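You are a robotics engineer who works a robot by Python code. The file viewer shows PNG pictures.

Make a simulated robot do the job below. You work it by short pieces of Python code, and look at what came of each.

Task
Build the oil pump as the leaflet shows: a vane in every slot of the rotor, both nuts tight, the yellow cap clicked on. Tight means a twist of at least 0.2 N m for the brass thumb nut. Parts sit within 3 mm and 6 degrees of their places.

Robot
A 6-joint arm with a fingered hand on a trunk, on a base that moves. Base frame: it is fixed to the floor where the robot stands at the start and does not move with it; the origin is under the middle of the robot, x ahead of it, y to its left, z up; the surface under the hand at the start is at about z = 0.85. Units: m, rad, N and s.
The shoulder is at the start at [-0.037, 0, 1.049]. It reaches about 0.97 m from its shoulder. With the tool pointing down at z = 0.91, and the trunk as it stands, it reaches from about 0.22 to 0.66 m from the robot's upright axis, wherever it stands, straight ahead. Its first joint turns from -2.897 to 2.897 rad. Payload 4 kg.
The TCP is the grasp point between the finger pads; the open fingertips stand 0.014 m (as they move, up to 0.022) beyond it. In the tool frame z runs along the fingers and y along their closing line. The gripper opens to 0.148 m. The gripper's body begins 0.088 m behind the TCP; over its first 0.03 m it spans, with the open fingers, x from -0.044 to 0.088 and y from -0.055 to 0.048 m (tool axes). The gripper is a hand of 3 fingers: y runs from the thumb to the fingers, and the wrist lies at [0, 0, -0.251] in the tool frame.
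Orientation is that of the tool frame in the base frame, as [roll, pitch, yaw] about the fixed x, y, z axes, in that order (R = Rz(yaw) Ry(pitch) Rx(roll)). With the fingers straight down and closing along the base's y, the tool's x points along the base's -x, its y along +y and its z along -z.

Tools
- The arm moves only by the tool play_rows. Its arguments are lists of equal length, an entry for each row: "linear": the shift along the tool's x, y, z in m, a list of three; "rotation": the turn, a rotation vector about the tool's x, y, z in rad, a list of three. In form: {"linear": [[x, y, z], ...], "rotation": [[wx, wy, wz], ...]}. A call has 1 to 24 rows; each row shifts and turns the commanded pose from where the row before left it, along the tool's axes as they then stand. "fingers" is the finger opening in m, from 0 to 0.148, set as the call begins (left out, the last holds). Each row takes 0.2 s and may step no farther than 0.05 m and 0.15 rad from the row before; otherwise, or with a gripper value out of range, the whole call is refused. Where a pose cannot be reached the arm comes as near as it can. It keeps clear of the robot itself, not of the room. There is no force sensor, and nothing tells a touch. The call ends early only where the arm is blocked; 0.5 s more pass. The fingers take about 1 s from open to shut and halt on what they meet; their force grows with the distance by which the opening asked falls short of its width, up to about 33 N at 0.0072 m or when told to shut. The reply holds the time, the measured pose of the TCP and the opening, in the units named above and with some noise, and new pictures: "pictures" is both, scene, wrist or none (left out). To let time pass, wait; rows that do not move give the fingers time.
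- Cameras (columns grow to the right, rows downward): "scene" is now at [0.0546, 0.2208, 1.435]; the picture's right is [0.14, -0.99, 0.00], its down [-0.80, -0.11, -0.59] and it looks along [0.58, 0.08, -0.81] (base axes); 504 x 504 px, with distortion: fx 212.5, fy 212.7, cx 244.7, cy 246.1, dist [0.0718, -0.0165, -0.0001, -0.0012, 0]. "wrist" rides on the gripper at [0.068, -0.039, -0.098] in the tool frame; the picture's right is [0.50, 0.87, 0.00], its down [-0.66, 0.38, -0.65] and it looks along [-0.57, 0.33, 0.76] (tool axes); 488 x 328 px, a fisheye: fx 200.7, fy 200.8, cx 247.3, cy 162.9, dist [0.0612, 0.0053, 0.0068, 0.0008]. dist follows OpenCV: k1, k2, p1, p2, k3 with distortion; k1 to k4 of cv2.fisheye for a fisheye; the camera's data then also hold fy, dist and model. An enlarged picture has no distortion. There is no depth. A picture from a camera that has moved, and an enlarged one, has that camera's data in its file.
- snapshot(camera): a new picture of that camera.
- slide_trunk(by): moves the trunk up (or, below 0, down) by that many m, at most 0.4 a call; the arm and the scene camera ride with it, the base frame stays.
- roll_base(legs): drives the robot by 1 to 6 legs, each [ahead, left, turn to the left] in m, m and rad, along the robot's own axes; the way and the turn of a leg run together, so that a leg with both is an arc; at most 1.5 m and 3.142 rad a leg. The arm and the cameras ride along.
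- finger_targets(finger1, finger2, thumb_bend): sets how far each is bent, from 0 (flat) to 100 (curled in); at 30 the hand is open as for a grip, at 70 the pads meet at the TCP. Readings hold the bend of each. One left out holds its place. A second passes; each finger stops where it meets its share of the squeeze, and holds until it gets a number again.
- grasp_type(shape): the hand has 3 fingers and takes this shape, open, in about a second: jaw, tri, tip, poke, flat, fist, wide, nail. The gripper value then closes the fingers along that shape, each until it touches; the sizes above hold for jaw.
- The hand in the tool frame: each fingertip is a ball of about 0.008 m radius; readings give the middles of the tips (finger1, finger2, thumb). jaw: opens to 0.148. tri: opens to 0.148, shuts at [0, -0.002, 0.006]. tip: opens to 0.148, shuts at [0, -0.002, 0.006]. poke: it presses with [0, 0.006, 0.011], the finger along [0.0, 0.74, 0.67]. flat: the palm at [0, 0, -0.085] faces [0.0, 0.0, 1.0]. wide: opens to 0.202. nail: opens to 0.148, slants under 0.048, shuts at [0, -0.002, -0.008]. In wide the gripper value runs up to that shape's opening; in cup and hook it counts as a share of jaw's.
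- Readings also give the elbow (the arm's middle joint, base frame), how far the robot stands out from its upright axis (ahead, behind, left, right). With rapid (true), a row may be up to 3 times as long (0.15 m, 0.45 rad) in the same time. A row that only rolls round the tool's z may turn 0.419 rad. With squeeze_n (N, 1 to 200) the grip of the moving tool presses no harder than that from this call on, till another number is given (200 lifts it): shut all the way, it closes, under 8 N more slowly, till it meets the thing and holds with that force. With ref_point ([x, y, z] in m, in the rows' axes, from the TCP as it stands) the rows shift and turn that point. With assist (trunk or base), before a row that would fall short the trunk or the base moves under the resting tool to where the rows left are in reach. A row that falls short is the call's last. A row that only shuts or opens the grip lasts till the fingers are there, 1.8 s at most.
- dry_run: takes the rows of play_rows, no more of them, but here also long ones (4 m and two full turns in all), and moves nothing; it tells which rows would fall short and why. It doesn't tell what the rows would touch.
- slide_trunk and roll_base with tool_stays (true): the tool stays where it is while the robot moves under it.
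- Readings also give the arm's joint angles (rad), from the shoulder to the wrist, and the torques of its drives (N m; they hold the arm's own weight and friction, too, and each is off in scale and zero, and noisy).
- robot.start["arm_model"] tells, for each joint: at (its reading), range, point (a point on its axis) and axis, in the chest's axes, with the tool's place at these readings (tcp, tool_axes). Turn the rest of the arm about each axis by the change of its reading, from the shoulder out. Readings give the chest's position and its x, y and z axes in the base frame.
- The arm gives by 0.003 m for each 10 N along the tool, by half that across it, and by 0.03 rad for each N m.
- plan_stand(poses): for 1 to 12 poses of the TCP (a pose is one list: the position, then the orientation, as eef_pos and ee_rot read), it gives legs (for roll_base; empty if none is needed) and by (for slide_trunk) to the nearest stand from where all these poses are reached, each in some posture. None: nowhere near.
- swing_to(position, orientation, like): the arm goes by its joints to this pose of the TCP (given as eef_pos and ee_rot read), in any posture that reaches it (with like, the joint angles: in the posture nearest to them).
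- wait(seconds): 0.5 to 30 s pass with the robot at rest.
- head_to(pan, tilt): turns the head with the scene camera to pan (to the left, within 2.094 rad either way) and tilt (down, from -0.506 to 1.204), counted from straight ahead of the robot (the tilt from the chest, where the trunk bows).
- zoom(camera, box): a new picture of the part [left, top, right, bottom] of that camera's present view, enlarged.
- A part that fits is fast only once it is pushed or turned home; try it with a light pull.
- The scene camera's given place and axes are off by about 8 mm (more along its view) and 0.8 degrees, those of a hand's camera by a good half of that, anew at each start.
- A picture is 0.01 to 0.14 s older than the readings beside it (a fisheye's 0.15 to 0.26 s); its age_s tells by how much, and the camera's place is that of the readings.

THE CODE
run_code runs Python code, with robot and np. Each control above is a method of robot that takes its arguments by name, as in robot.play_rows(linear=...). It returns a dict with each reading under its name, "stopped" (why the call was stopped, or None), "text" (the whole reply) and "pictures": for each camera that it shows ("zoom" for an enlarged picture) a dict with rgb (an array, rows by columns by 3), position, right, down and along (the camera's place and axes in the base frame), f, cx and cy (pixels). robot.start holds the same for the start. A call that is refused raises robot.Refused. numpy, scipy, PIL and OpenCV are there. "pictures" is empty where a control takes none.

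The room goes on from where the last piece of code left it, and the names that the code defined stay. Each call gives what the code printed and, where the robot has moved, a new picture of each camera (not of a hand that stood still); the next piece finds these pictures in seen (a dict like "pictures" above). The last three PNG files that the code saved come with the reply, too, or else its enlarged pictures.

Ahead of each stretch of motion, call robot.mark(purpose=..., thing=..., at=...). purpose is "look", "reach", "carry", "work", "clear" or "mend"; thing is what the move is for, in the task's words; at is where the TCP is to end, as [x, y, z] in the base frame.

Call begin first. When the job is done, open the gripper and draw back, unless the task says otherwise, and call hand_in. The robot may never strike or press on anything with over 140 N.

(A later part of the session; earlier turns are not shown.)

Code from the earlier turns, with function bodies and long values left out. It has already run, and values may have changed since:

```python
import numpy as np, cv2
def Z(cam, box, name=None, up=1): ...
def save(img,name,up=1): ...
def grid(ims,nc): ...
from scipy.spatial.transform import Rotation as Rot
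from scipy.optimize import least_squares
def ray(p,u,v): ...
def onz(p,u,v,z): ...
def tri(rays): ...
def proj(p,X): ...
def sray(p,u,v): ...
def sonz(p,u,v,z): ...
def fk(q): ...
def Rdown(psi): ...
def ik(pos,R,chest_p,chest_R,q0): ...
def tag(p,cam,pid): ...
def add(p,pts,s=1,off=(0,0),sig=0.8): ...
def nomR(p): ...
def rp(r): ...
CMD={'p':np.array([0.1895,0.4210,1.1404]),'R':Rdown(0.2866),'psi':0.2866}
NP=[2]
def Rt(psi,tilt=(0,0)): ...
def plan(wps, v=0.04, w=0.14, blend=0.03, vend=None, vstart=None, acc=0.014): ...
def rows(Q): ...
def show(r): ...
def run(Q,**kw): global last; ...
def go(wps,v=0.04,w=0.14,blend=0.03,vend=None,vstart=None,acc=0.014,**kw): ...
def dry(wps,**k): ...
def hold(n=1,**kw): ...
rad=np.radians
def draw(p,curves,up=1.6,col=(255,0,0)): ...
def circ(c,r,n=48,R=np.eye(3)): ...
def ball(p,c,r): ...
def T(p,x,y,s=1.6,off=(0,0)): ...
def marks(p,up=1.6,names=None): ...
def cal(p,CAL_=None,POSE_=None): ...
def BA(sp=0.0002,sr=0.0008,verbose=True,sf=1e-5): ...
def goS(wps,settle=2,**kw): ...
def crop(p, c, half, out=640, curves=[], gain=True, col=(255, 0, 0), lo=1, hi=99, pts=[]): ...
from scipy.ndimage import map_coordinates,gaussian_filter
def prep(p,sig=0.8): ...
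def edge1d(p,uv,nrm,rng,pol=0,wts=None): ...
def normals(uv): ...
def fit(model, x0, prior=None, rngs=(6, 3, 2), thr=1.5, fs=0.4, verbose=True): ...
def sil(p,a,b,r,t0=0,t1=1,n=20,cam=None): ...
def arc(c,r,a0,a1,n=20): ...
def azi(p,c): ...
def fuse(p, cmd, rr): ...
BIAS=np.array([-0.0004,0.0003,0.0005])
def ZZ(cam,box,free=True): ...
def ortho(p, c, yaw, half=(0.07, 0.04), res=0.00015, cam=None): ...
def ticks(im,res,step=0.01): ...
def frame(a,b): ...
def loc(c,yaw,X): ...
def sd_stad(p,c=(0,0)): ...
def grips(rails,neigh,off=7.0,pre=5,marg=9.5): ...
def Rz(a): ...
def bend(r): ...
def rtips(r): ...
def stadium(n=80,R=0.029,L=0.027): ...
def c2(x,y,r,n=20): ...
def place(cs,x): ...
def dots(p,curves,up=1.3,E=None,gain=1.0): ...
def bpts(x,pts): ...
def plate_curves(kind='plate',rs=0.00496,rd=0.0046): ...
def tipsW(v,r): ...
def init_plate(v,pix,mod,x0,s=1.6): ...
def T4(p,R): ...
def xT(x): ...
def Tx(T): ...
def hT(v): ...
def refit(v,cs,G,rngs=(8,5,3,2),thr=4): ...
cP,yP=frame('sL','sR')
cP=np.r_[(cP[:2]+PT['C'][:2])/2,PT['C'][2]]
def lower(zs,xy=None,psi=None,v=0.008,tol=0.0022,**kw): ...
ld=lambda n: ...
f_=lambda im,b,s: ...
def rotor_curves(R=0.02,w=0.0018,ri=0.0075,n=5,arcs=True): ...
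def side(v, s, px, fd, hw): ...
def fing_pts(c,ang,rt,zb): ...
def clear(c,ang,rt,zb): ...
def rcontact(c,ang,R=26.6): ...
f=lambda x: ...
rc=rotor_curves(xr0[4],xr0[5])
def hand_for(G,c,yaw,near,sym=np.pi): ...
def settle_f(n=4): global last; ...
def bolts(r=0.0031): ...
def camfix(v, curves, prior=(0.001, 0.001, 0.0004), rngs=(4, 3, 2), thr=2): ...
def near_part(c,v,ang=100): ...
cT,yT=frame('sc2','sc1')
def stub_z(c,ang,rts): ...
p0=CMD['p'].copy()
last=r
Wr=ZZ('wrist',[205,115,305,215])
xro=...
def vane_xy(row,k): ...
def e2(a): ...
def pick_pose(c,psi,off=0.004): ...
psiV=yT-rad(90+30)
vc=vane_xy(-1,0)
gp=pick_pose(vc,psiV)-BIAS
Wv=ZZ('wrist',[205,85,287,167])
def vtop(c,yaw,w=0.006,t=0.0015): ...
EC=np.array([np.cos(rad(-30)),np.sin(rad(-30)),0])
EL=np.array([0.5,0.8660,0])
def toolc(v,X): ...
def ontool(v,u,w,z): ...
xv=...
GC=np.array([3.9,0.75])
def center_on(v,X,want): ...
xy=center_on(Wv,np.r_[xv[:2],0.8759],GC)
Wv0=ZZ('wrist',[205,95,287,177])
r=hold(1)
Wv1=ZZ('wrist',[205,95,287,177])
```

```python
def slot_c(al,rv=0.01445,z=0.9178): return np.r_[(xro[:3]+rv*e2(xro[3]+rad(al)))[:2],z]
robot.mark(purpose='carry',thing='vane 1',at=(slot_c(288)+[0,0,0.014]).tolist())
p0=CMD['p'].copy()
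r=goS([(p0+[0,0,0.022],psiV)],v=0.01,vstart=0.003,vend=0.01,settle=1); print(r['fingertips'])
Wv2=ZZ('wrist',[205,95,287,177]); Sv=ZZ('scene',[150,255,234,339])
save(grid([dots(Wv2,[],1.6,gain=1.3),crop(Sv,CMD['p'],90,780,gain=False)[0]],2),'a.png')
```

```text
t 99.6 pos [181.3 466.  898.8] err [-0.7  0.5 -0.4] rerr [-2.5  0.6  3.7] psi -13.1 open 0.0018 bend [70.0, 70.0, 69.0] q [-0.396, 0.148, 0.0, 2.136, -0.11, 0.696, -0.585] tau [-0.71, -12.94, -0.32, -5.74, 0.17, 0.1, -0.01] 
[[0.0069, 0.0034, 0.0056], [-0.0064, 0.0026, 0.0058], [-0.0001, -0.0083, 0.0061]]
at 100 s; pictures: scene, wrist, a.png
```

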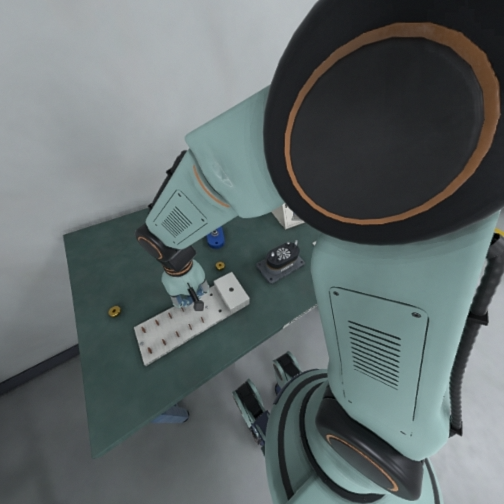

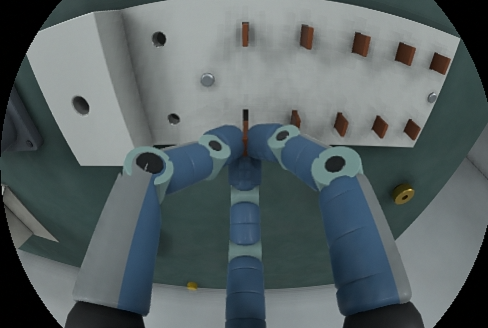

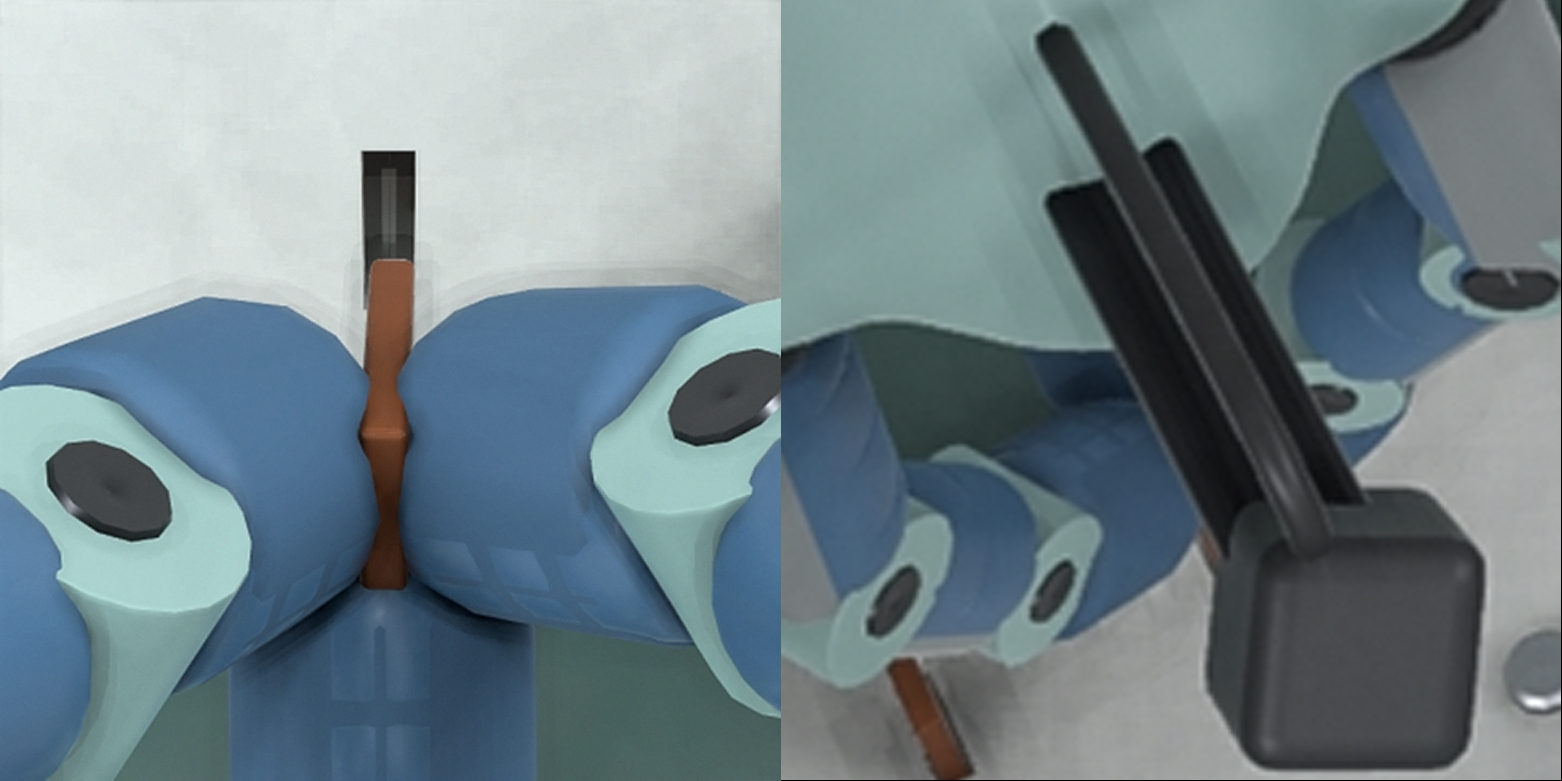

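```python
VW,VT,VH=0.0118,0.003,0.0216
def vane_meas(v):
    rgb=v['rgb'].astype(float); red=gaussian_filter(rgb[...,0]-0.5*(rgb[...,1]+rgb[...,2]),0.7); lum=gaussian_filter(rgb.sum(2),0.7)
    from scipy.ndimage import label
    m=red>14; lab,n=label(m); ids=lab[255:330,225:262]; ids=ids[ids>0]; m=lab==np.bincount(ids).argmax()
    ys=np.where(m.any(1))[0]; y0,y1=ys.min(),ys.max()
    def cross(p,i0,i1,sgn):
        d=sgn*np.gradient(p); i=i0+np.argmax(d[i0:i1]); a,b,c=d[i-1:i+2]; return i+np.clip(0.5*(a-c)/min(a-2*b+c,-1e-6),-1,1)
    def lr(ya,yb):
        xs=np.where(m[(ya+yb)//2])[0]; p=red[ya:yb+1].mean(0); return cross(p,xs.min()-4,xs.min()+5,1),cross(p,xs.max()-4,xs.max()+5,-1)
    lb=lr(y0+7,y0+17); lf=lr(y1-13,y1-5); xb_,xf=np.mean(lb),np.mean(lf)
    yb=cross(red[:,int(xb_)-6:int(xb_)+8].mean(1),y0-4,y0+6,1); yf=cross(red[:,int(xf)-5:int(xf)+7].mean(1),y1-5,y1+5,-1)
    a,b=int(yf)-112,int(yf)-80; col=lum[:,int(xf)-4:int(xf)+6].mean(1); yt=a+np.argmax((col-gaussian_filter(col,4))[a:b]); lt=lr(yt-1,yt+1)
    return dict(b=(xb_,y0+12.),bw=lb[1]-lb[0],yb=yb,t=(np.mean(lt),float(yt)),tw=lt[1]-lt[0],f=(xf,y1-9.),fw=lf[1]-lf[0],yf=yf)
def vane_pose(v,M,ztop,H=None,pitch_sd=0.03):
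    # x: along, lateral, z(top centre, tool), yaw, roll, pitch, H ; vane axes: a towards camera, l right, d down
    H=H or VH; c=cal(v)
    def frame_(x):
        B=np.stack([EC,EL,[0,0,1]],1)@Rot.from_rotvec([x[4],x[5],x[3]]).as_matrix(); o=x[0]*EC+x[1]*EL+[0,0,x[2]]
        return v['tp']+v['tR']@o,v['tR']@B
    def f(x):
        o,B=frame_(x); P=lambda a,l,d:proj(c,o+B@np.array([a,l,d]))[0]
        nb,nt,ft=P(VW/2,0,H-0.0001),P(VW/2-0.00012,0,0.00012),P(-VW/2+0.0001,0,0)
        lat=lambda A,B_,q:A[0]+(B_[0]-A[0])*(q[1]-A[1])/(B_[1]-A[1])-q[0]
        return [(nb[1]-M['yb'])/0.7,(nt[1]-M['t'][1])/1.0,(ft[1]-M['yf'])/0.7,lat(nb,nt,M['b'])/0.3,(nt[0]-M['t'][0])/0.5,lat(nt,ft,M['f'])/0.4,(x[2]-ztop)/0.0003,x[5]/pitch_sd]
    s=least_squares(f,[0.004,0.0007,ztop,0,0,0],x_scale=1e-3); o,B=frame_(s.x)
    return s.x,o,B,np.round(s.fun,1)
xv0,E=fit(lambda x:[(Wv0,c,0) for c in vtop(np.r_[x[:2],0.8759],x[2],0.0058,0.00146)],np.r_[xv[:3]],rngs=(8,4,2),thr=3); print(toolc(Wv0,np.r_[xv0[:2],0.8759]))
ztop=toolc(Wv0,np.r_[xv0[:2],0.8759])[2]*1e-3
M=vane_meas(Wv2); print(M)
for H in (0.021,0.0216,0.0222):
    x,o,B,res=vane_pose(Wv2,M,ztop,H); print(H,(x*1e3).round(2),res,toolc(Wv2,o+B@[0,0,H]))
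```

```text
n 20 inl 0.7 med 0.28 x [177.21 465.67 303.59] sd [0.03 0.02 5.03]
[4.2342 1.6863 1.1405]
{'b': (np.float64(244.48737838475088), np.float64(174.0)), 'bw': np.float64(27.212816117427053), 'yb': np.float64(162.1776825124375), 't': (np.float64(239.3089860078955), 272.0), 'tw': np.float64(31.2931985856558), 'f': (np.float64(239.9425928757066), np.float64(357.0)), 'fw': np.float64(28.200100136729475), 'yf': np.float64(367.9164412738926)}
0.021 [  4.17   0.72   1.32   4.39 -27.07  -3.31] [-0.4 -0.7  1.   0.   0.  -0.   0.6 -0.1] [ 4.0971  1.2929 22.3107]
0.0216 [  4.08   0.72   1.44   4.17 -26.36 -18.61] [-0.6 -1.2  1.6  0.   0.  -0.   1.  -0.6] [ 3.6754  1.292  23.0321]
0.0222 [  4.     0.72   1.55   3.96 -25.68 -33.18] [-0.9 -1.6  2.2  0.   0.  -0.   1.4 -1.1] [ 3.2641  1.2909 23.7343]
at 100 s; pictures: none, as the robot has not moved
```

```python
VW,VH=0.0117,0.0213
def vane_in_hand(v,ztop):
    M=vane_meas(v); x,o,B,res=vane_pose(v,M,ztop)
    print('in hand',(x*1e3).round(2),'res',res,'w',round(M['bw'],1),round(M['fw'],1))
    return x,v['tR'].T@(o+B@[0,0,VH]-v['tp']),v['tR'].T@B
def hand_for_vane(bot_t,B_t,target,ang):
    # ang: world direction of the slot's outward side (the far finger's side)
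    x=Rot.from_matrix(np.stack([EC,EL,[0,0,1]],1).T@B_t).as_rotvec()
    psi=ang-rad(30)+x[2]; tl=-(Rdown(psi)@EC)*x[0]
    R=Rt(psi,tl[:2]); return target-R@bot_t,psi,tl[:2]
x,bot_t,B_t=vane_in_hand(Wv2,ztop)
al=288; ang=xro[3]+rad(al)-2*np.pi
tp_,ps,tl=hand_for_vane(bot_t,B_t,slot_c(al,0.0148,0.9222),ang); tp_=tp_-BIAS
print(tp_,np.degrees(ps),tl,(Rt(ps,tl)@B_t).round(3),e2(ang))
r=goS([(np.r_[p0[:2],0.985],psiV),(np.r_[tp_[:2],0.985],ps,tl),(tp_,ps,tl)],v=0.04,blend=[0.06,0.025],vend=0.004)
Wv3=ZZ('wrist',[205,95,287,177]); Wr=ZZ('wrist',[195,55,297,157]); Sv=ZZ('scene',[240,205,324,289])
xro2,E=fit(lambda x:[(Wr,c,0) for c in place(rc,x)],xro,prior=[0.002,0.002,0.001,0.02],rngs=(10,7,5,3,2),thr=4)
save(grid([dots(Wr,place(rc,xro2),1.6,gain=1.3),crop(Sv,slot_c(al),90,780,gain=False)[0]],2),'a.png')
```

```text
in hand [  4.19   0.73   1.28   4.23 -26.65 -10.29] res [-0.3 -0.5  0.8  0.   0.  -0.   0.5 -0.3] w 27.2 28.2
[0.2614 0.1888 0.9443] 6.911295960079954 [-0.0213 -0.016 ] [[-0.802 -0.597  0.008]
 [-0.597  0.802  0.006]
 [-0.01   0.    -1.   ]] [0.8021 0.5972 0.    ]
t 102.5 pos [262.1 189.1 945.1] err [0.7 0.3 0.8] rerr [-1.4 -0.8 -6.2] psi 6.9 open 0.0006 bend [70.0, 71.0, 70.0] q [0.382, 0.047, 0.0, 2.119, 0.066, 0.791, -1.826] tau [0.39, -11.29, -0.19, -6.06, 0.0, -0.05, 0.06] 
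n 123 inl 0.99 med 0.13 x [ 245.71  178.35  917.99 1896.42] sd [0.02 0.02 0.06 0.46]
at 103 s; pictures: scene, wrist, a.png
```

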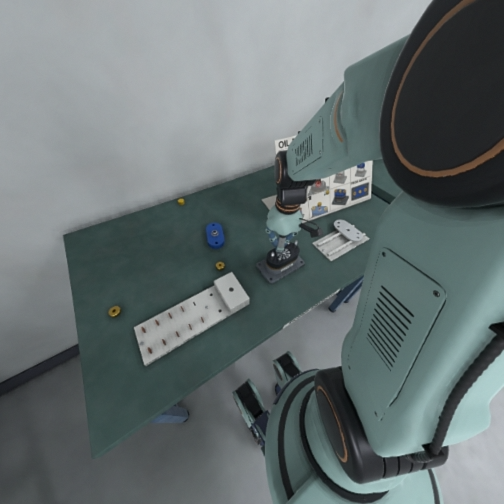

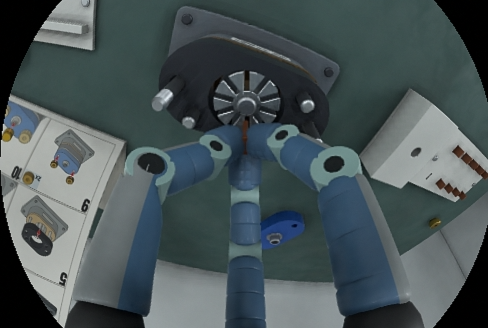

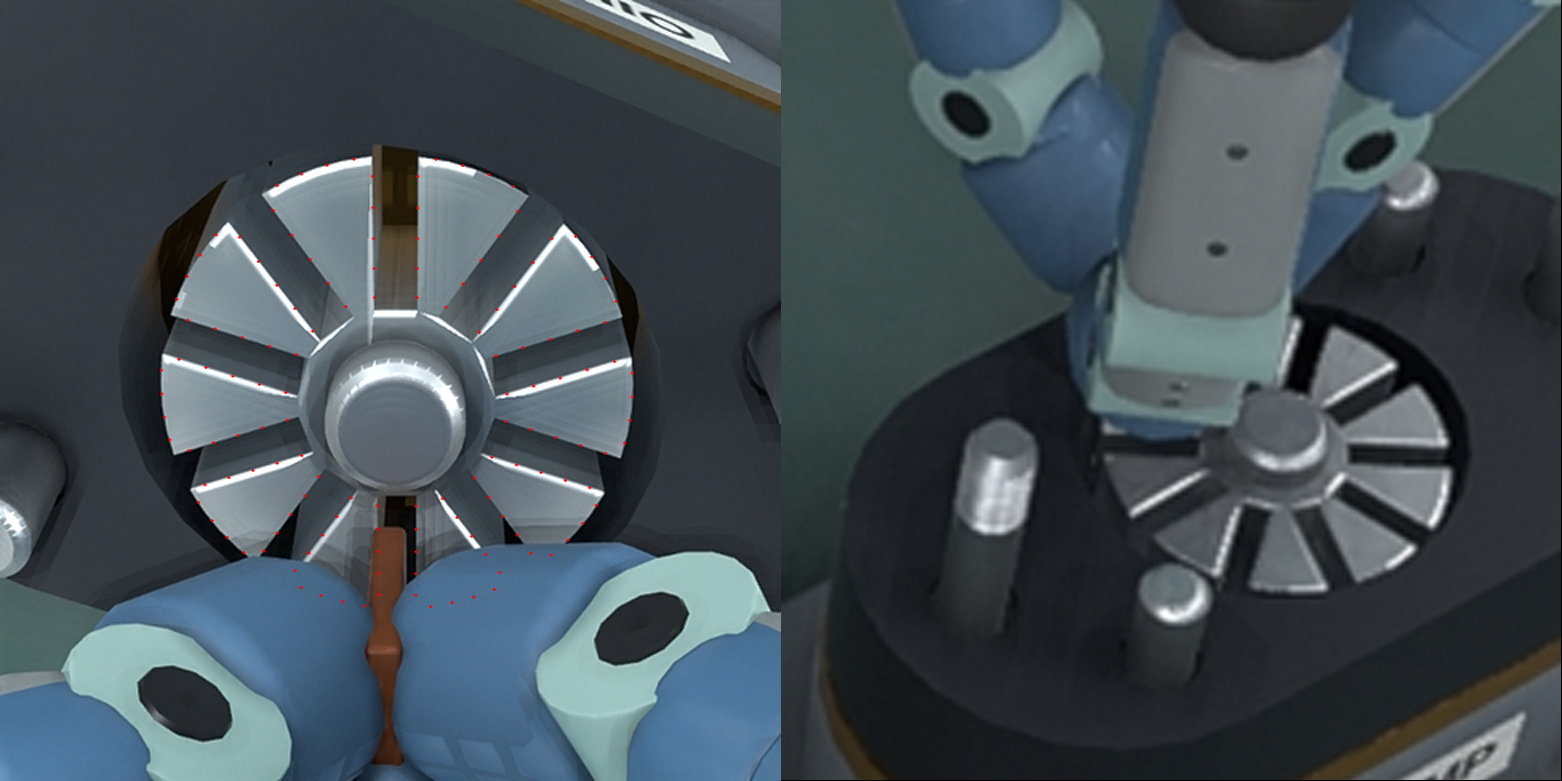

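```python
for nm,px in dict(hub=(396,311),bore=(396,146)).items():
    q=onz(cal(Wr),(px[0]+.5)/1.6-.5,(px[1]+.5)/1.6-.5,xro2[2]); print(nm,np.linalg.norm(q-xro2[:3])*1e3)
def vane_err(al,rv,ztop,free=True,xinit=None):
    global Wv3,Wr,xro2
    Wv3=ZZ('wrist',[205,95,287,177],free); Wr=ZZ('wrist',[195,55,297,157],free)
    xro2,E=fit(lambda x:[(Wr,c,0) for c in place(rc,x)],xro if xinit is None else xinit,prior=[0.002,0.002,0.001,0.02],rngs=(10,7,5,3,2),thr=4)
    x,bt,Bt=vane_in_hand(Wv3,ztop); bot=Wv3['tp']+Wv3['tR']@bt; B=Wv3['tR']@Bt
    a=xro2[3]+rad(al); u,n=e2(a),e2(a+np.pi/2); d=bot-xro2[:3]
    e=dict(rad=d@u-rv,lat=d@n,h=d[2],yaw=np.arctan2(-B[:,0]@n,-B[:,0]@u),roll=B[:,2]@n,pitch=B[:,2]@u)
    print({k:round(float(v)*1e3,2) for k,v in e.items()}); e['u'],e['n']=u,n
    return e
e=vane_err(al,0.0148,ztop)
xy=(CMD['p']-e['rad']*e['u']-e['lat']*e['n'])[:2]
r=goS([(np.r_[xy,CMD['p'][2]-(e['h']-0.0015)],CMD['psi']-e['yaw'],CMD['tilt'])],v=0.003,settle=2)
e=vane_err(al,0.0148,ztop)
save(dots(Wr,place(rc,xro2),1.4,gain=1.3),'a.png')
```

```text
hub 8.346744100446667
bore 21.092402228041916
n 123 inl 0.99 med 0.14 x [ 245.71  178.35  917.99 1896.38] sd [0.02 0.02 0.06 0.46]
in hand [  4.93   0.79   1.81 -32.95 -19.4  -58.89] res [-1.4 -2.7  3.7 -0.  -0.   0.1  2.2 -2. ] w 27.3 21.5
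{'rad': 0.8, 'lat': -0.35, 'h': 3.7, 'yaw': 34.78, 'roll': -7.17, 'pitch': 58.98}
t 103.2 pos [261.3 190.  941.6] err [ 0.8  1.4 -0.5] rerr [ 0.1 -0.9  1.6] psi 4.9 open 0.0006 bend [70.0, 71.0, 70.0] q [0.382, 0.049, 0.0, 2.126, 0.066, 0.782, -1.794] tau [0.43, -11.16, -0.29, -6.0, 0.01, 0.02, 0.04] 
n 114 inl 0.98 med 0.17 x [ 244.91  180.03  917.66 1892.57] sd [0.03 0.02 0.07 0.51]
in hand [  4.93   0.82   1.78 -36.91 -11.52 -59.94] res [-1.4 -2.5  3.5 -0.  -0.   0.1  2.1 -2. ] w 27.6 19.6
{'rad': 0.05, 'lat': -0.72, 'h': 1.27, 'yaw': 13.19, 'roll': -16.22, 'pitch': 60.7}
at 103 s; pictures: scene, wrist, a.png
```

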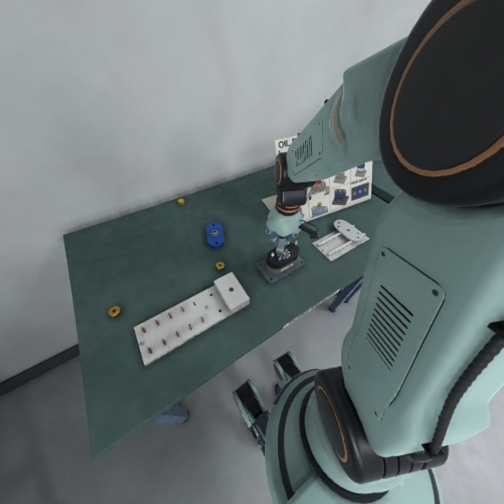

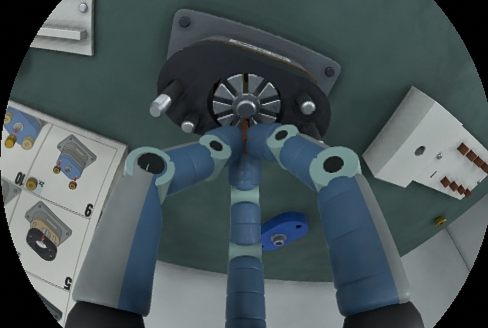

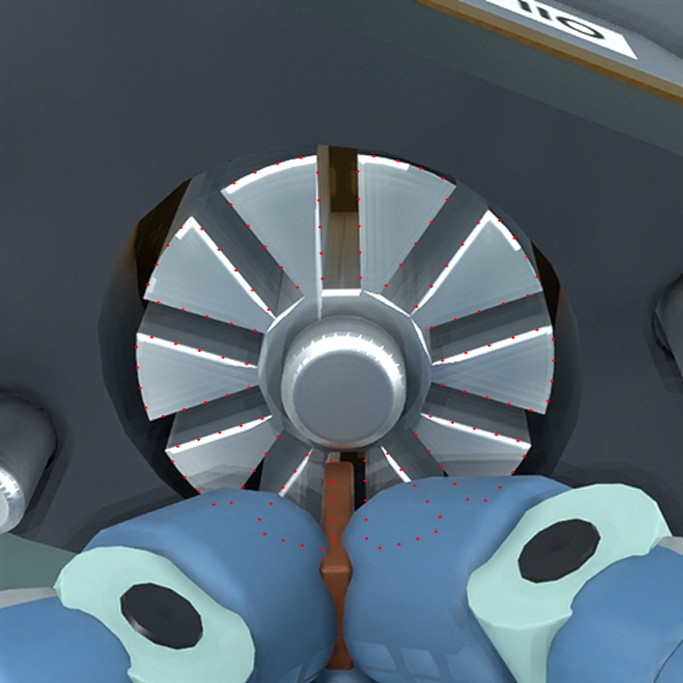

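```python
print('raw-fused',(Wr['raw'][0]-Wr['position'])*1e3,'fused tp-cmd',(Wr['tp']-CMD['p'])*1e3)
print('true-cmd',(Wr['tp']-(xro2[:3]-[0.24571,0.17835,0.91799])-CMD['p'])*1e3)
M=vane_meas(Wv3); print(M); print(vane_meas(Wv2))
def showM(v,M):
    return crop(v,(242,265),125,750,gain=False,pts=[(M['b'][0],M['yb']),M['t'],(M['f'][0],M['yf']),(M['b'][0]-M['bw']/2,M['b'][1]),(M['b'][0]+M['bw']/2,M['b'][1]),(M['f'][0]-M['fw']/2,M['f'][1]),(M['f'][0]+M['fw']/2,M['f'][1])])[0]
save(np.clip(grid([showM(Wv2,vane_meas(Wv2)),showM(Wv3,M)],2)*1.5,0,255).astype(np.uint8),'a.png')
```

```text
raw-fused [-0.4261  0.983  -0.239 ] fused tp-cmd [-0.0254  1.3252 -0.1112]
true-cmd [ 0.771  -0.3537  0.2203]
{'b': (np.float64(240.67020997862352), np.float64(174.0)), 'bw': np.float64(27.55814418403918), 'yb': np.float64(162.2272724633352), 't': (np.float64(237.79011873792456), 263.0), 'tw': np.float64(30.638571731613553), 'f': (np.float64(242.57521314166522), np.float64(349.0)), 'fw': np.float64(19.632368968306253), 'yf': np.float64(358.88433545771966)}
{'b': (np.float64(244.48737838475088), np.float64(174.0)), 'bw': np.float64(27.212816117427053), 'yb': np.float64(162.1776825124375), 't': (np.float64(239.3089860078955), 272.0), 'tw': np.float64(31.2931985856558), 'f': (np.float64(239.9425928757066), np.float64(357.0)), 'fw': np.float64(28.200100136729475), 'yf': np.float64(367.9164412738926)}
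at 103 s; pictures: a.png
```

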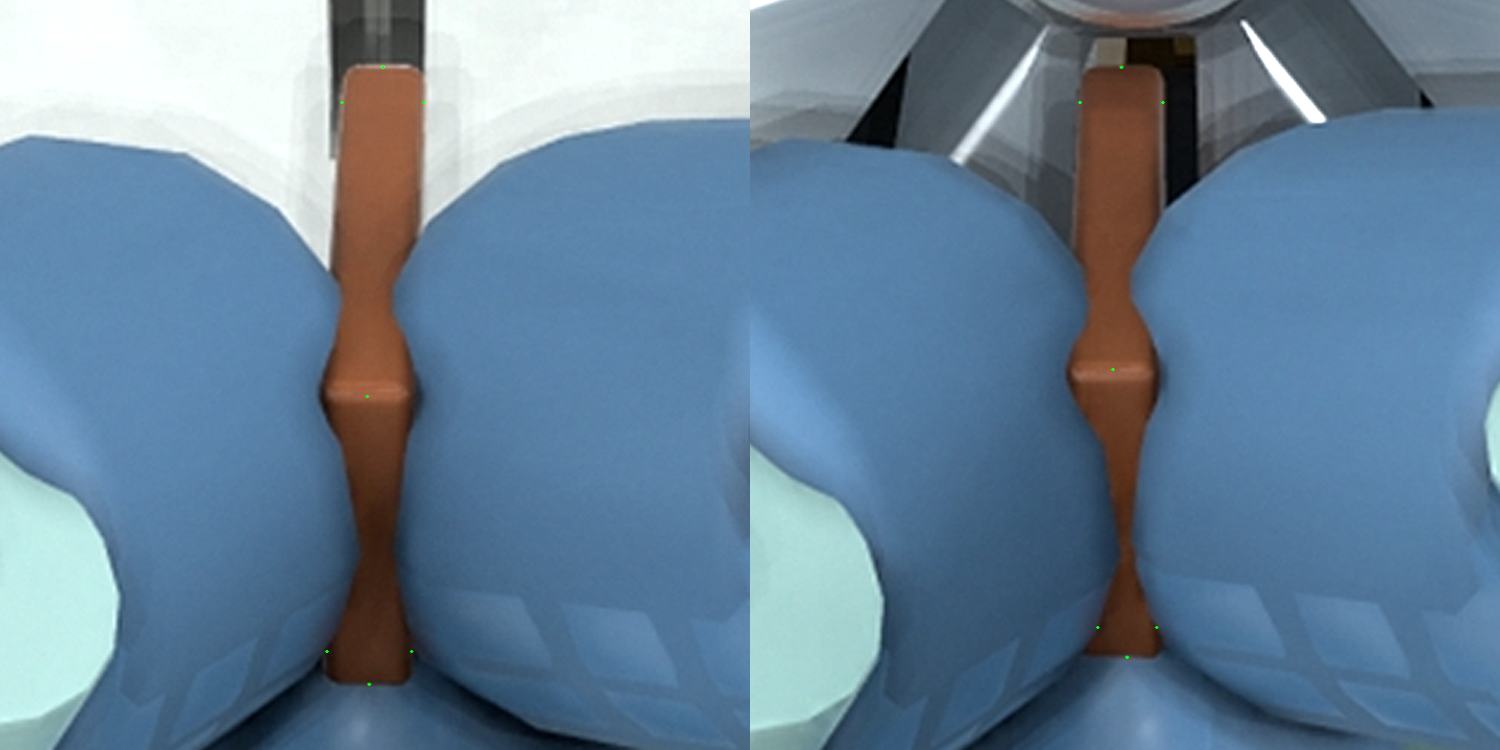

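```python
from scipy.ndimage import label
def vane_meas(v):
    rgb=v['rgb'].astype(float); red=gaussian_filter(rgb[...,0]-0.5*(rgb[...,1]+rgb[...,2]),0.7); lum=gaussian_filter(rgb.sum(2),0.7)
    m=red>14; m[:,:205]=False; m[:,280:]=False; lab,n=label(m); ids=lab[245:285,220:265]; ids=ids[ids>0]; m1=lab==np.bincount(ids).argmax()
    ys=np.where(m1.any(1))[0]; y0=ys.min()
    def cross(p,i0,i1,sgn):
        d=sgn*np.gradient(p); i=i0+np.argmax(d[i0:i1]); a,b,c=d[i-1:i+2]; return i+np.clip(0.5*(a-c)/min(a-2*b+c,-1e-6),-1,1)
    def lr(ya,yb,mm):
        xs=np.where(mm[(ya+yb)//2])[0]; p=red[ya:yb+1].mean(0); return cross(p,xs.min()-4,xs.min()+5,1),cross(p,xs.max()-4,xs.max()+5,-1)
    lb=lr(y0+7,y0+17,m1); xb_=np.mean(lb)
    yb=cross(red[:,int(xb_)-6:int(xb_)+8].mean(1),y0-4,y0+6,1)
    a,b=240,300; wd=m1.sum(1).astype(float); yw=a+np.argmax(gaussian_filter(wd,1.5)[a:b]); lt=lr(yw-1,yw+1,m1); xt=np.mean(lt)
    col=lum[:,int(xt)-5:int(xt)+7].mean(1); hl=np.maximum(col-gaussian_filter(col,6),0)[yw-7:yw+6]**2; yt=yw-7+(hl*np.arange(13)).sum()/hl.sum()
    m2=m.copy(); m2[:yw+55]=False; m2[yw+110:]=False; y1=np.where(m2.sum(1)>8)[0].max(); lf=lr(y1-4,y1-2,m2)
    return dict(b=(xb_,y0+12.),bw=lb[1]-lb[0],yb=yb,t=(xt,float(yt)),yw=yw,tw=lt[1]-lt[0],f=(np.mean(lf),y1-3.),fw=lf[1]-lf[0],yf=float(y1))
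def vane_pose(v,M,ztop,H=None):
    H=H or VH; c=cal(v)
    def frame_(x):
        B=np.stack([EC,EL,[0,0,1]],1)@Rot.from_rotvec([x[4],x[5],x[3]]).as_matrix(); o=x[0]*EC+x[1]*EL+[0,0,x[2]]
        return v['tp']+v['tR']@o,v['tR']@B
    def f(x):
        o,B=frame_(x); P=lambda a,l,d:proj(c,o+B@np.array([a,l,d]))[0]
        nb,nt,ft=P(VW/2,0,H-0.0001),P(VW/2-0.00012,0,0.00012),P(-VW/2+0.0001,0,0)
        lat=lambda A,B_,q:A[0]+(B_[0]-A[0])*(q[1]-A[1])/(B_[1]-A[1])-q[0]
        return [(nb[1]-M['yb'])/0.7,(nt[1]-M['t'][1])/1.5,lat(nb,nt,M['b'])/0.3,(nt[0]-M['t'][0])/0.5,lat(nt,ft,M['f'])/(0.5+0.5*max(27-M['fw'],0)),(x[2]-ztop)/0.0002,x[3]/0.02,x[5]/0.1]
    s=least_squares(f,[0.004,0.0007,ztop,0,0,0],x_scale=1e-3); o,B=frame_(s.x)
    return s.x,o,B,np.round(s.fun,1)
for v in (Wv2,Wv3): print({k:np.round(a,1).tolist() for k,a in vane_meas(v).items()}); vane_in_hand(v,ztop)
e=vane_err(al,0.0147,ztop)
```

```text
{'b': [244.5, 174.0], 'bw': 27.2, 'yb': 162.2, 't': [239.5, 270.3], 'yw': 270, 'tw': 31.3, 'f': [239.6, 363.0], 'fw': 28.6, 'yf': 366.0}
in hand [  4.39   0.72   1.14   8.03 -26.   -17.95] res [-0.   0.   0.  -0.1  0.1  0.   0.4 -0.2] w 27.2 28.6
{'b': [240.7, 174.0], 'bw': 27.6, 'yb': 162.2, 't': [237.8, 264.2], 'yw': 264, 'tw': 30.8, 'f': [241.9, 354.0], 'fw': 24.9, 'yf': 357.0}
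in hand [  4.96   0.73   1.14 -17.42 -11.26 -49.09] res [-0.   0.  -0.   0.2 -0.7  0.  -0.9 -0.5] w 27.6 24.9
n 114 inl 0.98 med 0.18 x [ 244.91  180.03  917.66 1892.58] sd [0.03 0.02 0.07 0.5 ]
in hand [  4.96   0.72   1.14 -16.84 -11.09 -48.39] res [-0.   0.  -0.   0.2 -0.7  0.  -0.8 -0.5] w 27.4 24.7
{'rad': -0.13, 'lat': -0.82, 'h': 1.89, 'yaw': -7.14, 'roll': -17.08, 'pitch': 49.27}
at 103 s; pictures: 279_zoom.png, 280_zoom.png
```

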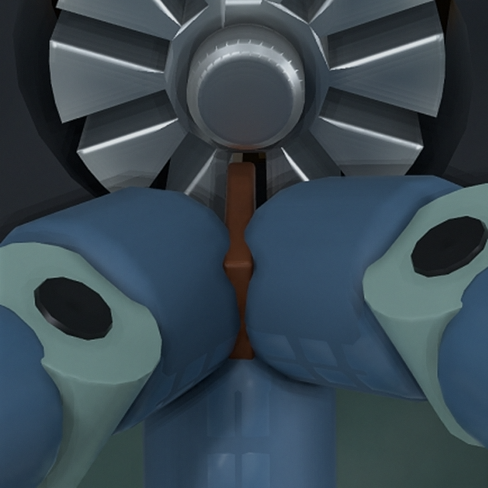

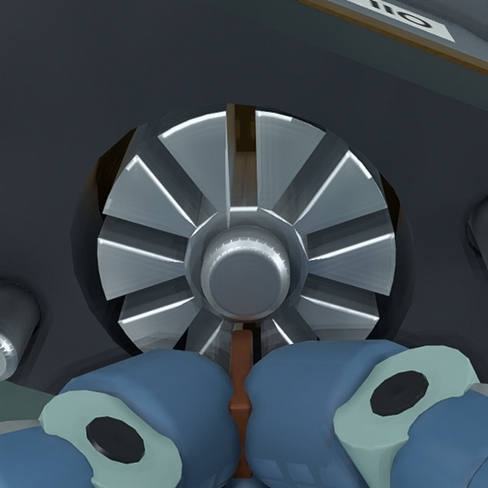

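```python
xy=(CMD['p']-(e['rad']-0.0001)*e['u']-e['lat']*e['n'])[:2]
r=goS([(np.r_[xy,CMD['p'][2]-0.0005],CMD['psi'],CMD['tilt'])],v=0.003,settle=1)
e=vane_err(al,0.0147,ztop)
save(dots(Wv3,[],1.2,gain=1.4),'a.png')
```

```text
t 103.7 pos [259.3 189.2 941.5] err [-0.9 -0.2 -0.1] rerr [ 0.1 -0.9  1.6] psi 4.9 open 0.0005 bend [70.0, 71.0, 70.0] q [0.38, 0.049, 0.0, 2.124, 0.065, 0.782, -1.791] tau [0.66, -10.91, -0.38, -6.22, 0.02, 0.04, 0.04] 
n 113 inl 1.0 med 0.17 x [ 244.83  179.41  917.99 1895.79] sd [0.02 0.02 0.06 0.51]
in hand [  4.83   0.75   1.14 -12.64  -8.74 -48.38] res [-0.   0.  -0.   0.1 -0.4  0.  -0.6 -0.5] w 27.4 25.6
{'rad': 0.2, 'lat': -0.57, 'h': 1.22, 'yaw': -14.98, 'roll': -19.62, 'pitch': 48.96}
at 104 s; pictures: scene, wrist, a.png
```

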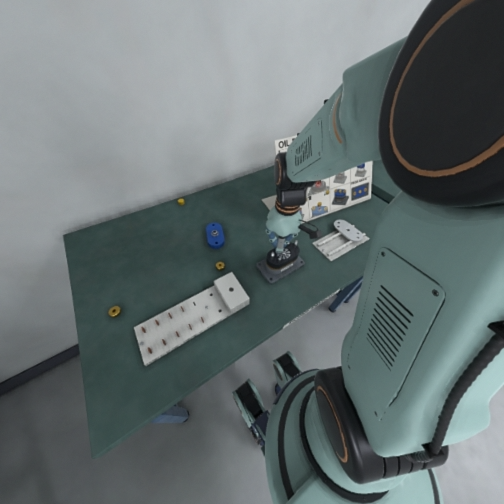

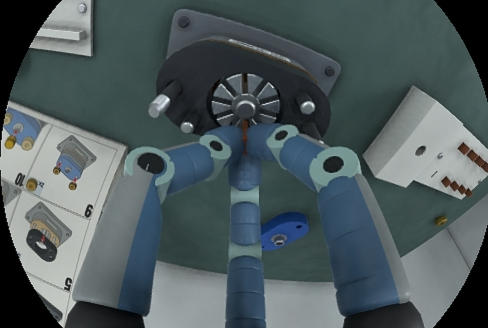

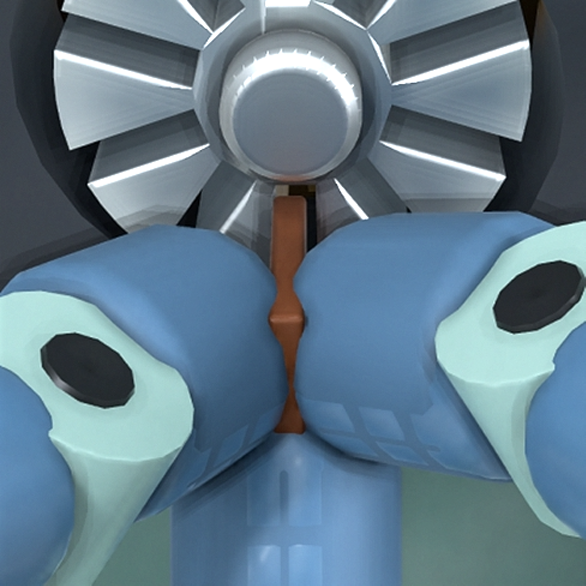

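```python
xy=(CMD['p']-(e['rad']-0.0001)*e['u']-e['lat']*e['n'])[:2]; z=CMD['p'][2]; q=lambda z:np.r_[xy,z,CMD['psi'],CMD['tilt']]
r=run(np.array([q(z),q(z-0.001),q(z-0.0025),q(z-0.004),q(z-0.004)]))
e=vane_err(al,0.0147,ztop)
save(dots(Wv3,[],1.2,gain=1.4),'a.png')
```

```text
t 104.8 pos [260.4 190.2 937. ] err [ 0.6  0.4 -0.6] rerr [0.  0.1 1.6] psi 4.9 open 0.0005 bend [70.0, 71.0, 70.0] q [0.377, 0.056, 0.0, 2.131, 0.065, 0.771, -1.789] tau [0.35, -11.26, -0.25, -5.67, 0.14, 0.01, 0.03] 
n 115 inl 0.96 med 0.17 x [ 245.02  178.61  916.13 1895.2 ] sd [0.03 0.02 0.06 0.51]
in hand [  4.53   0.78   1.14  -6.73  33.86 -61.66] res [-0.   0.  -0.   0.1 -0.1  0.  -0.3 -0.6] w 27.1 27.2
{'rad': 1.41, 'lat': 0.18, 'h': -1.19, 'yaw': -18.54, 'roll': -62.58, 'pitch': 60.2}
at 105 s; pictures: scene, wrist, a.png
```

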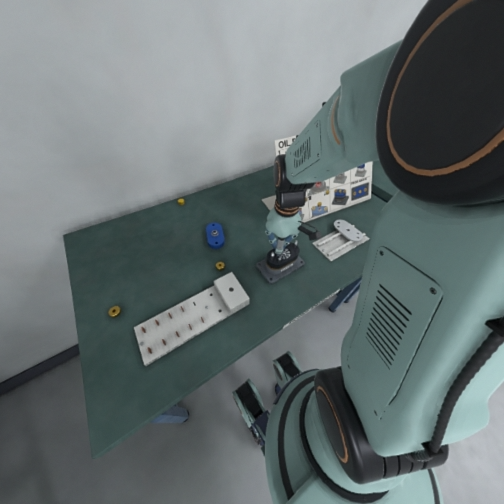

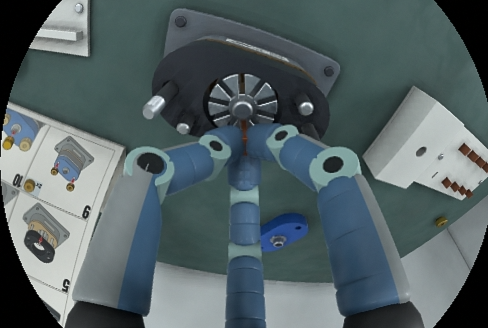

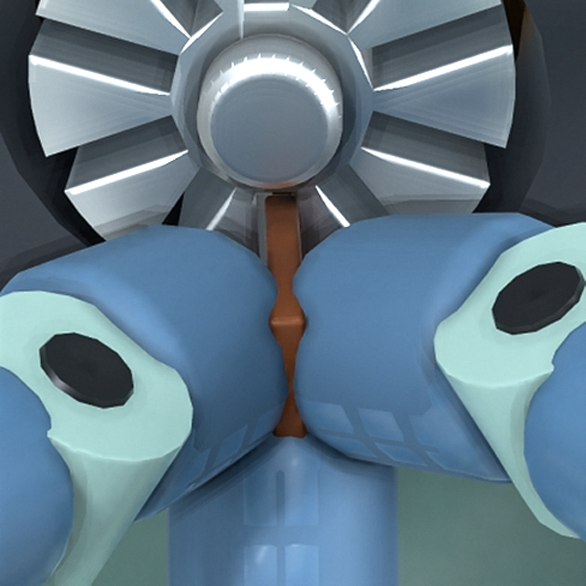

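```python
def rest(s=0.5):
    global last
    last=robot.wait(seconds=s); NP[0]+=1; return last
rest(); show(last)
e=vane_err(al,0.0147,ztop)
save(dots(Wv3,[],1.2,gain=1.4),'a.png')
```

```text
t 105.3 pos [260.3 190.3 937.1] err [ 0.5  0.5 -0.5] rerr [ 0.1 -0.9  1.6] psi 4.9 open 0.0005 bend [70.0, 71.0, 70.0] q [0.377, 0.056, 0.0, 2.131, 0.065, 0.77, -1.789] tau [0.56, -11.55, -0.2, -5.76, 0.15, 0.06, 0.02] 
n 111 inl 0.96 med 0.17 x [ 244.77  178.61  917.72 1895.67] sd [0.02 0.02 0.06 0.52]
in hand [  4.44   0.78   1.14  -7.9   33.33 -85.94] res [-0.   0.1 -0.   0.1 -0.1  0.  -0.4 -0.9] w 27.4 27.2
{'rad': 2.22, 'lat': 0.08, 'h': -2.67, 'yaw': -16.72, 'roll': -62.89, 'pitch': 84.86}
at 105 s; pictures: scene, wrist, a.png
```

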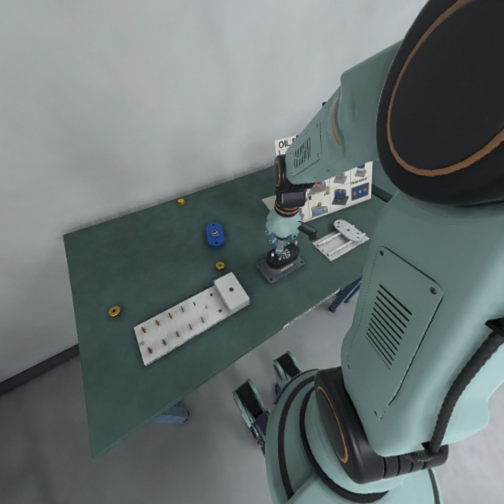

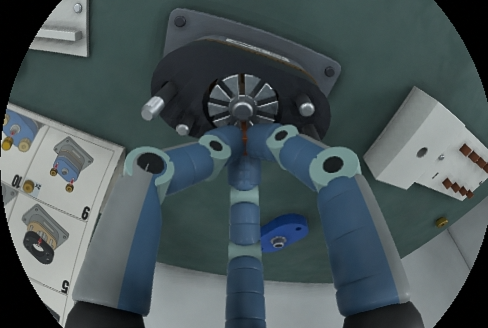

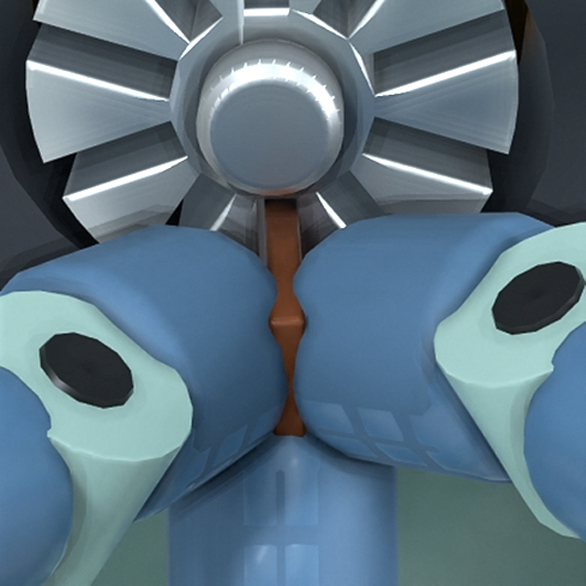

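```python
xy=(CMD['p']-0.0004*e['u']-0.0012*e['n'])[:2]; z=CMD['p'][2]
r=run(np.array([q(z-0.001),q(z-0.003),q(z-0.0048),q(z-0.0048)])); rest()
Wa=ZZ('wrist',[205,95,287,177])
robot.mark(purpose='clear',thing='vane 1',at=(CMD['p']+[0,0,0.04]).tolist())
r=hold(1,fingers=0.012); rest(); print(rtips(last))
Wb=ZZ('wrist',[205,95,287,177])
save(grid([dots(Wa,[],1.3,gain=1.4),dots(Wb,[],1.3,gain=1.4)],2),'a.png')
```

```text
t 106.2 pos [260.5 189.5 932.1] err [ 0.3  0.9 -0.7] rerr [1.  0.2 1.6] psi 4.9 open 0.0011 bend [70.0, 71.0, 69.0] q [0.38, 0.065, 0.0, 2.133, 0.066, 0.757, -1.794] tau [0.78, -11.53, -0.23, -5.79, 0.01, -0.1, 0.03] 
t 107.9 pos [260.5 189.4 932.1] err [ 0.3  0.8 -0.7] rerr [ 0.1 -0.9  1.6] psi 4.9 open 0.0126 bend [67.0, 67.0, 66.0] q [0.38, 0.065, 0.0, 2.133, 0.066, 0.757, -1.794] tau [0.72, -11.41, -0.13, -5.86, 0.07, 0.03, 0.02] 
([14.0, 13.3, 14.1], [0.0049, 0.0065, 0.007])
at 108 s; pictures: scene, wrist, a.png
```

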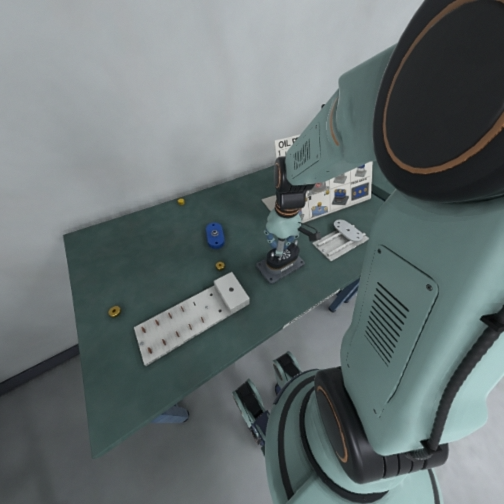

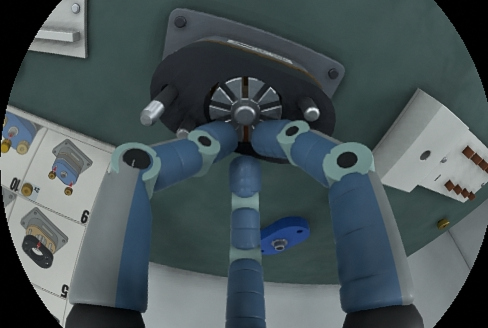

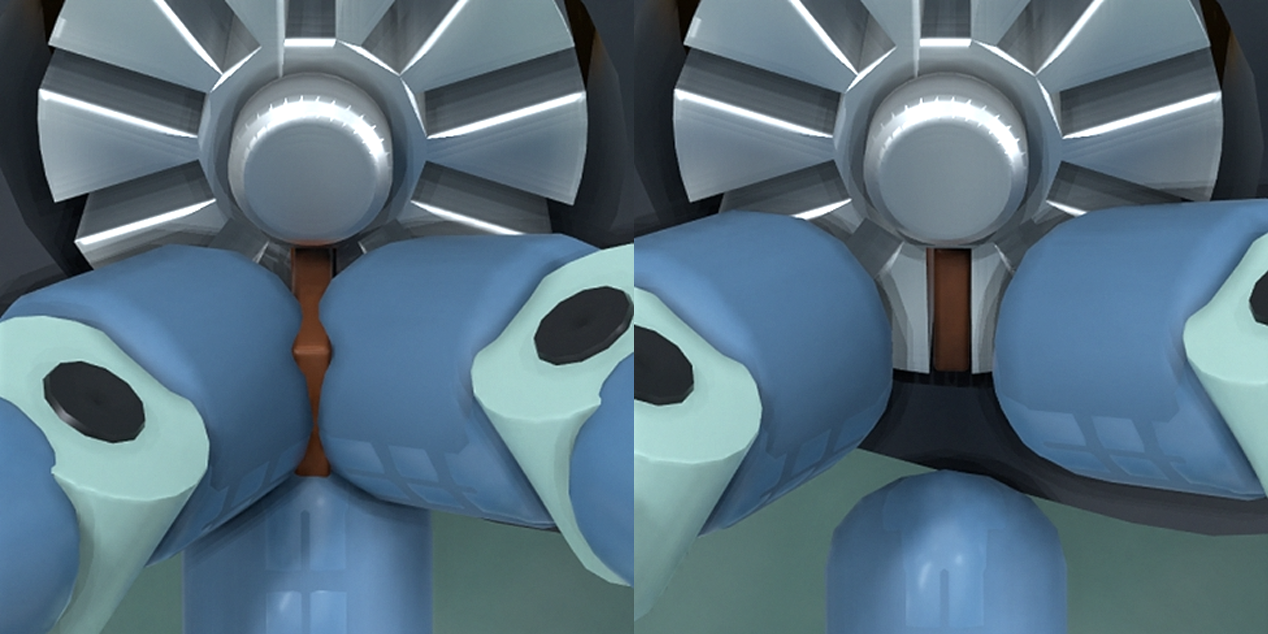

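```python
def qik(p,psi):
    cp=np.array(last['chest position']);cR=np.array(last['chest axes']).T
    q0=np.array(last['joint angles']); q0[6]-=(psi-CMD['psi']); return ik(np.array(p),Rdown(psi),cp,cR,q0)[0]
for row in (-1,1):
    print(row,[qik(vane_xy(row,k),psiV-np.pi)[[0,6]].round(2).tolist() for k in range(5)])
_show=show
QUIET=[False]
def show(r):
    if not QUIET[0] or r['stopped']: _show(r)
VBOX=[205,95,287,177]
def vane_pre(vc,v):
    rgb=v['rgb'].astype(float); red=gaussian_filter(rgb[...,0]-0.5*(rgb[...,1]+rgb[...,2]),1)>14
    u,w=proj(cal(v),vc)[0]; band=red[int(w)-25:int(w)+15,int(u)-50:int(u)+50]; xs=np.where(band)[1]; du=xs.mean()+int(u)-50-u
    c0=onz(cal(v),u+du,w,vc[2]); yaw=CMD['psi']+rad(30)
    x,E=fit(lambda x:[(v,c,0) for c in [vtop(np.r_[x[:2],vc[2]],x[2],0.0058,0.00146)[i] for i in (0,2)]],np.r_[c0[:2],yaw],prior=[0.001,0.001,0.02],rngs=(4,2),thr=3,verbose=False)
    c0=np.r_[x[:2],vc[2]]
    # near top edge: the highlight between the end face and the top
    u,w=proj(cal(v),c0-e2(yaw)*0.0057)[0]; lum=gaussian_filter(rgb.sum(2),0.7)[:,int(u)-7:int(u)+8].mean(1)
    i0=int(w)-22; hl=np.maximum(lum-gaussian_filter(lum,6),0)[i0:i0+45]; k=np.argmax(hl); hl[:max(k-5,0)]=0; hl[k+6:]=0; yt=i0+(hl**2*np.arange(45)).sum()/(hl**2).sum()
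    c0=c0+e2(yaw)*((onz(cal(v),u,yt,vc[2]-0.0001)-c0)@e2(yaw)+0.0057)
    return c0,x[2]-yaw
def to_vane(row,k,psi,name,opening=0.012,zc=0.974):
    global Wv0,vcm,ztop
    vc=vane_xy(row,k); gp=vc-(Rdown(psi)@(GC[0]*EC+GC[1]*EL))*1e-3-BIAS; p0=CMD['p'].copy(); ps0=CMD['psi']
    robot.mark(purpose='reach',thing=name,at=[gp[0],gp[1],0.878])
    goS([(np.r_[p0[:2],zc+0.012],ps0,CMD['tilt']),(np.r_[gp[:2],zc],psi),(np.r_[gp[:2],0.8778],psi)],blend=[0.022,0.06],vstart=0.008,vend=0.004,acc=0.012,settle=0)
    rest(0.6); _show(last)
    Wv0=ZZ('wrist',VBOX); vcm,dy=vane_pre(vc,Wv0); t=toolc(Wv0,vcm); ztop=t[2]*1e-3
    print('vane in tool',t.round(2),'dyaw',round(dy*1e3,1)); return t
QUIET[0]=True
lin,rot=rows(np.array([np.r_[CMD['p'][:2],0.98,CMD['psi'],0,0],np.r_[vane_xy(1,4)[:2],0.98,psiV,0,0],np.r_[vane_xy(1,4)[:2],0.878,psiV,0,0],np.r_[vane_xy(-1,4)[:2],0.878,psiV,0,0]]))
print(robot.dry_run(linear=lin,rotation=rot)['text'])
t=to_vane(-1,4,psiV,'vane 2')
save(dots(Wv0,vtop(vcm,CMD['psi']+rad(30),0.0058,0.00146),1.2,gain=1.3),'a.png')
```

```text
-1 [[-0.4, 2.58], [-0.48, 2.67], [-0.55, 2.75], [-0.62, 2.82], [-0.68, 2.89]]
1 [[-0.46, 2.67], [-0.55, 2.77], [-0.63, 2.86], [-0.7, 2.94], [-0.77, 3.0]]
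every row is in reach
fingertips at the last pose, as now bent (base frame): [[0.128, 0.606, 0.873], [0.152, 0.6, 0.872], [0.135, 0.582, 0.872]]
t 112.8 pos [142.3 597.6 877.6] err [-0.6  1.6 -0.2] rerr [-1.8 -0.6  2.7] psi -13.1 open 0.0129 bend [67.0, 67.0, 66.0] q [-0.675, 0.346, 0.0, 1.925, -0.168, 0.738, -0.264] tau [-1.6, -15.62, -0.25, -5.61, 0.11, 0.08, 0.0] 
vane in tool [4.3  0.58 2.  ] dyaw 8.3
at 113 s; pictures: scene, wrist, a.png
```

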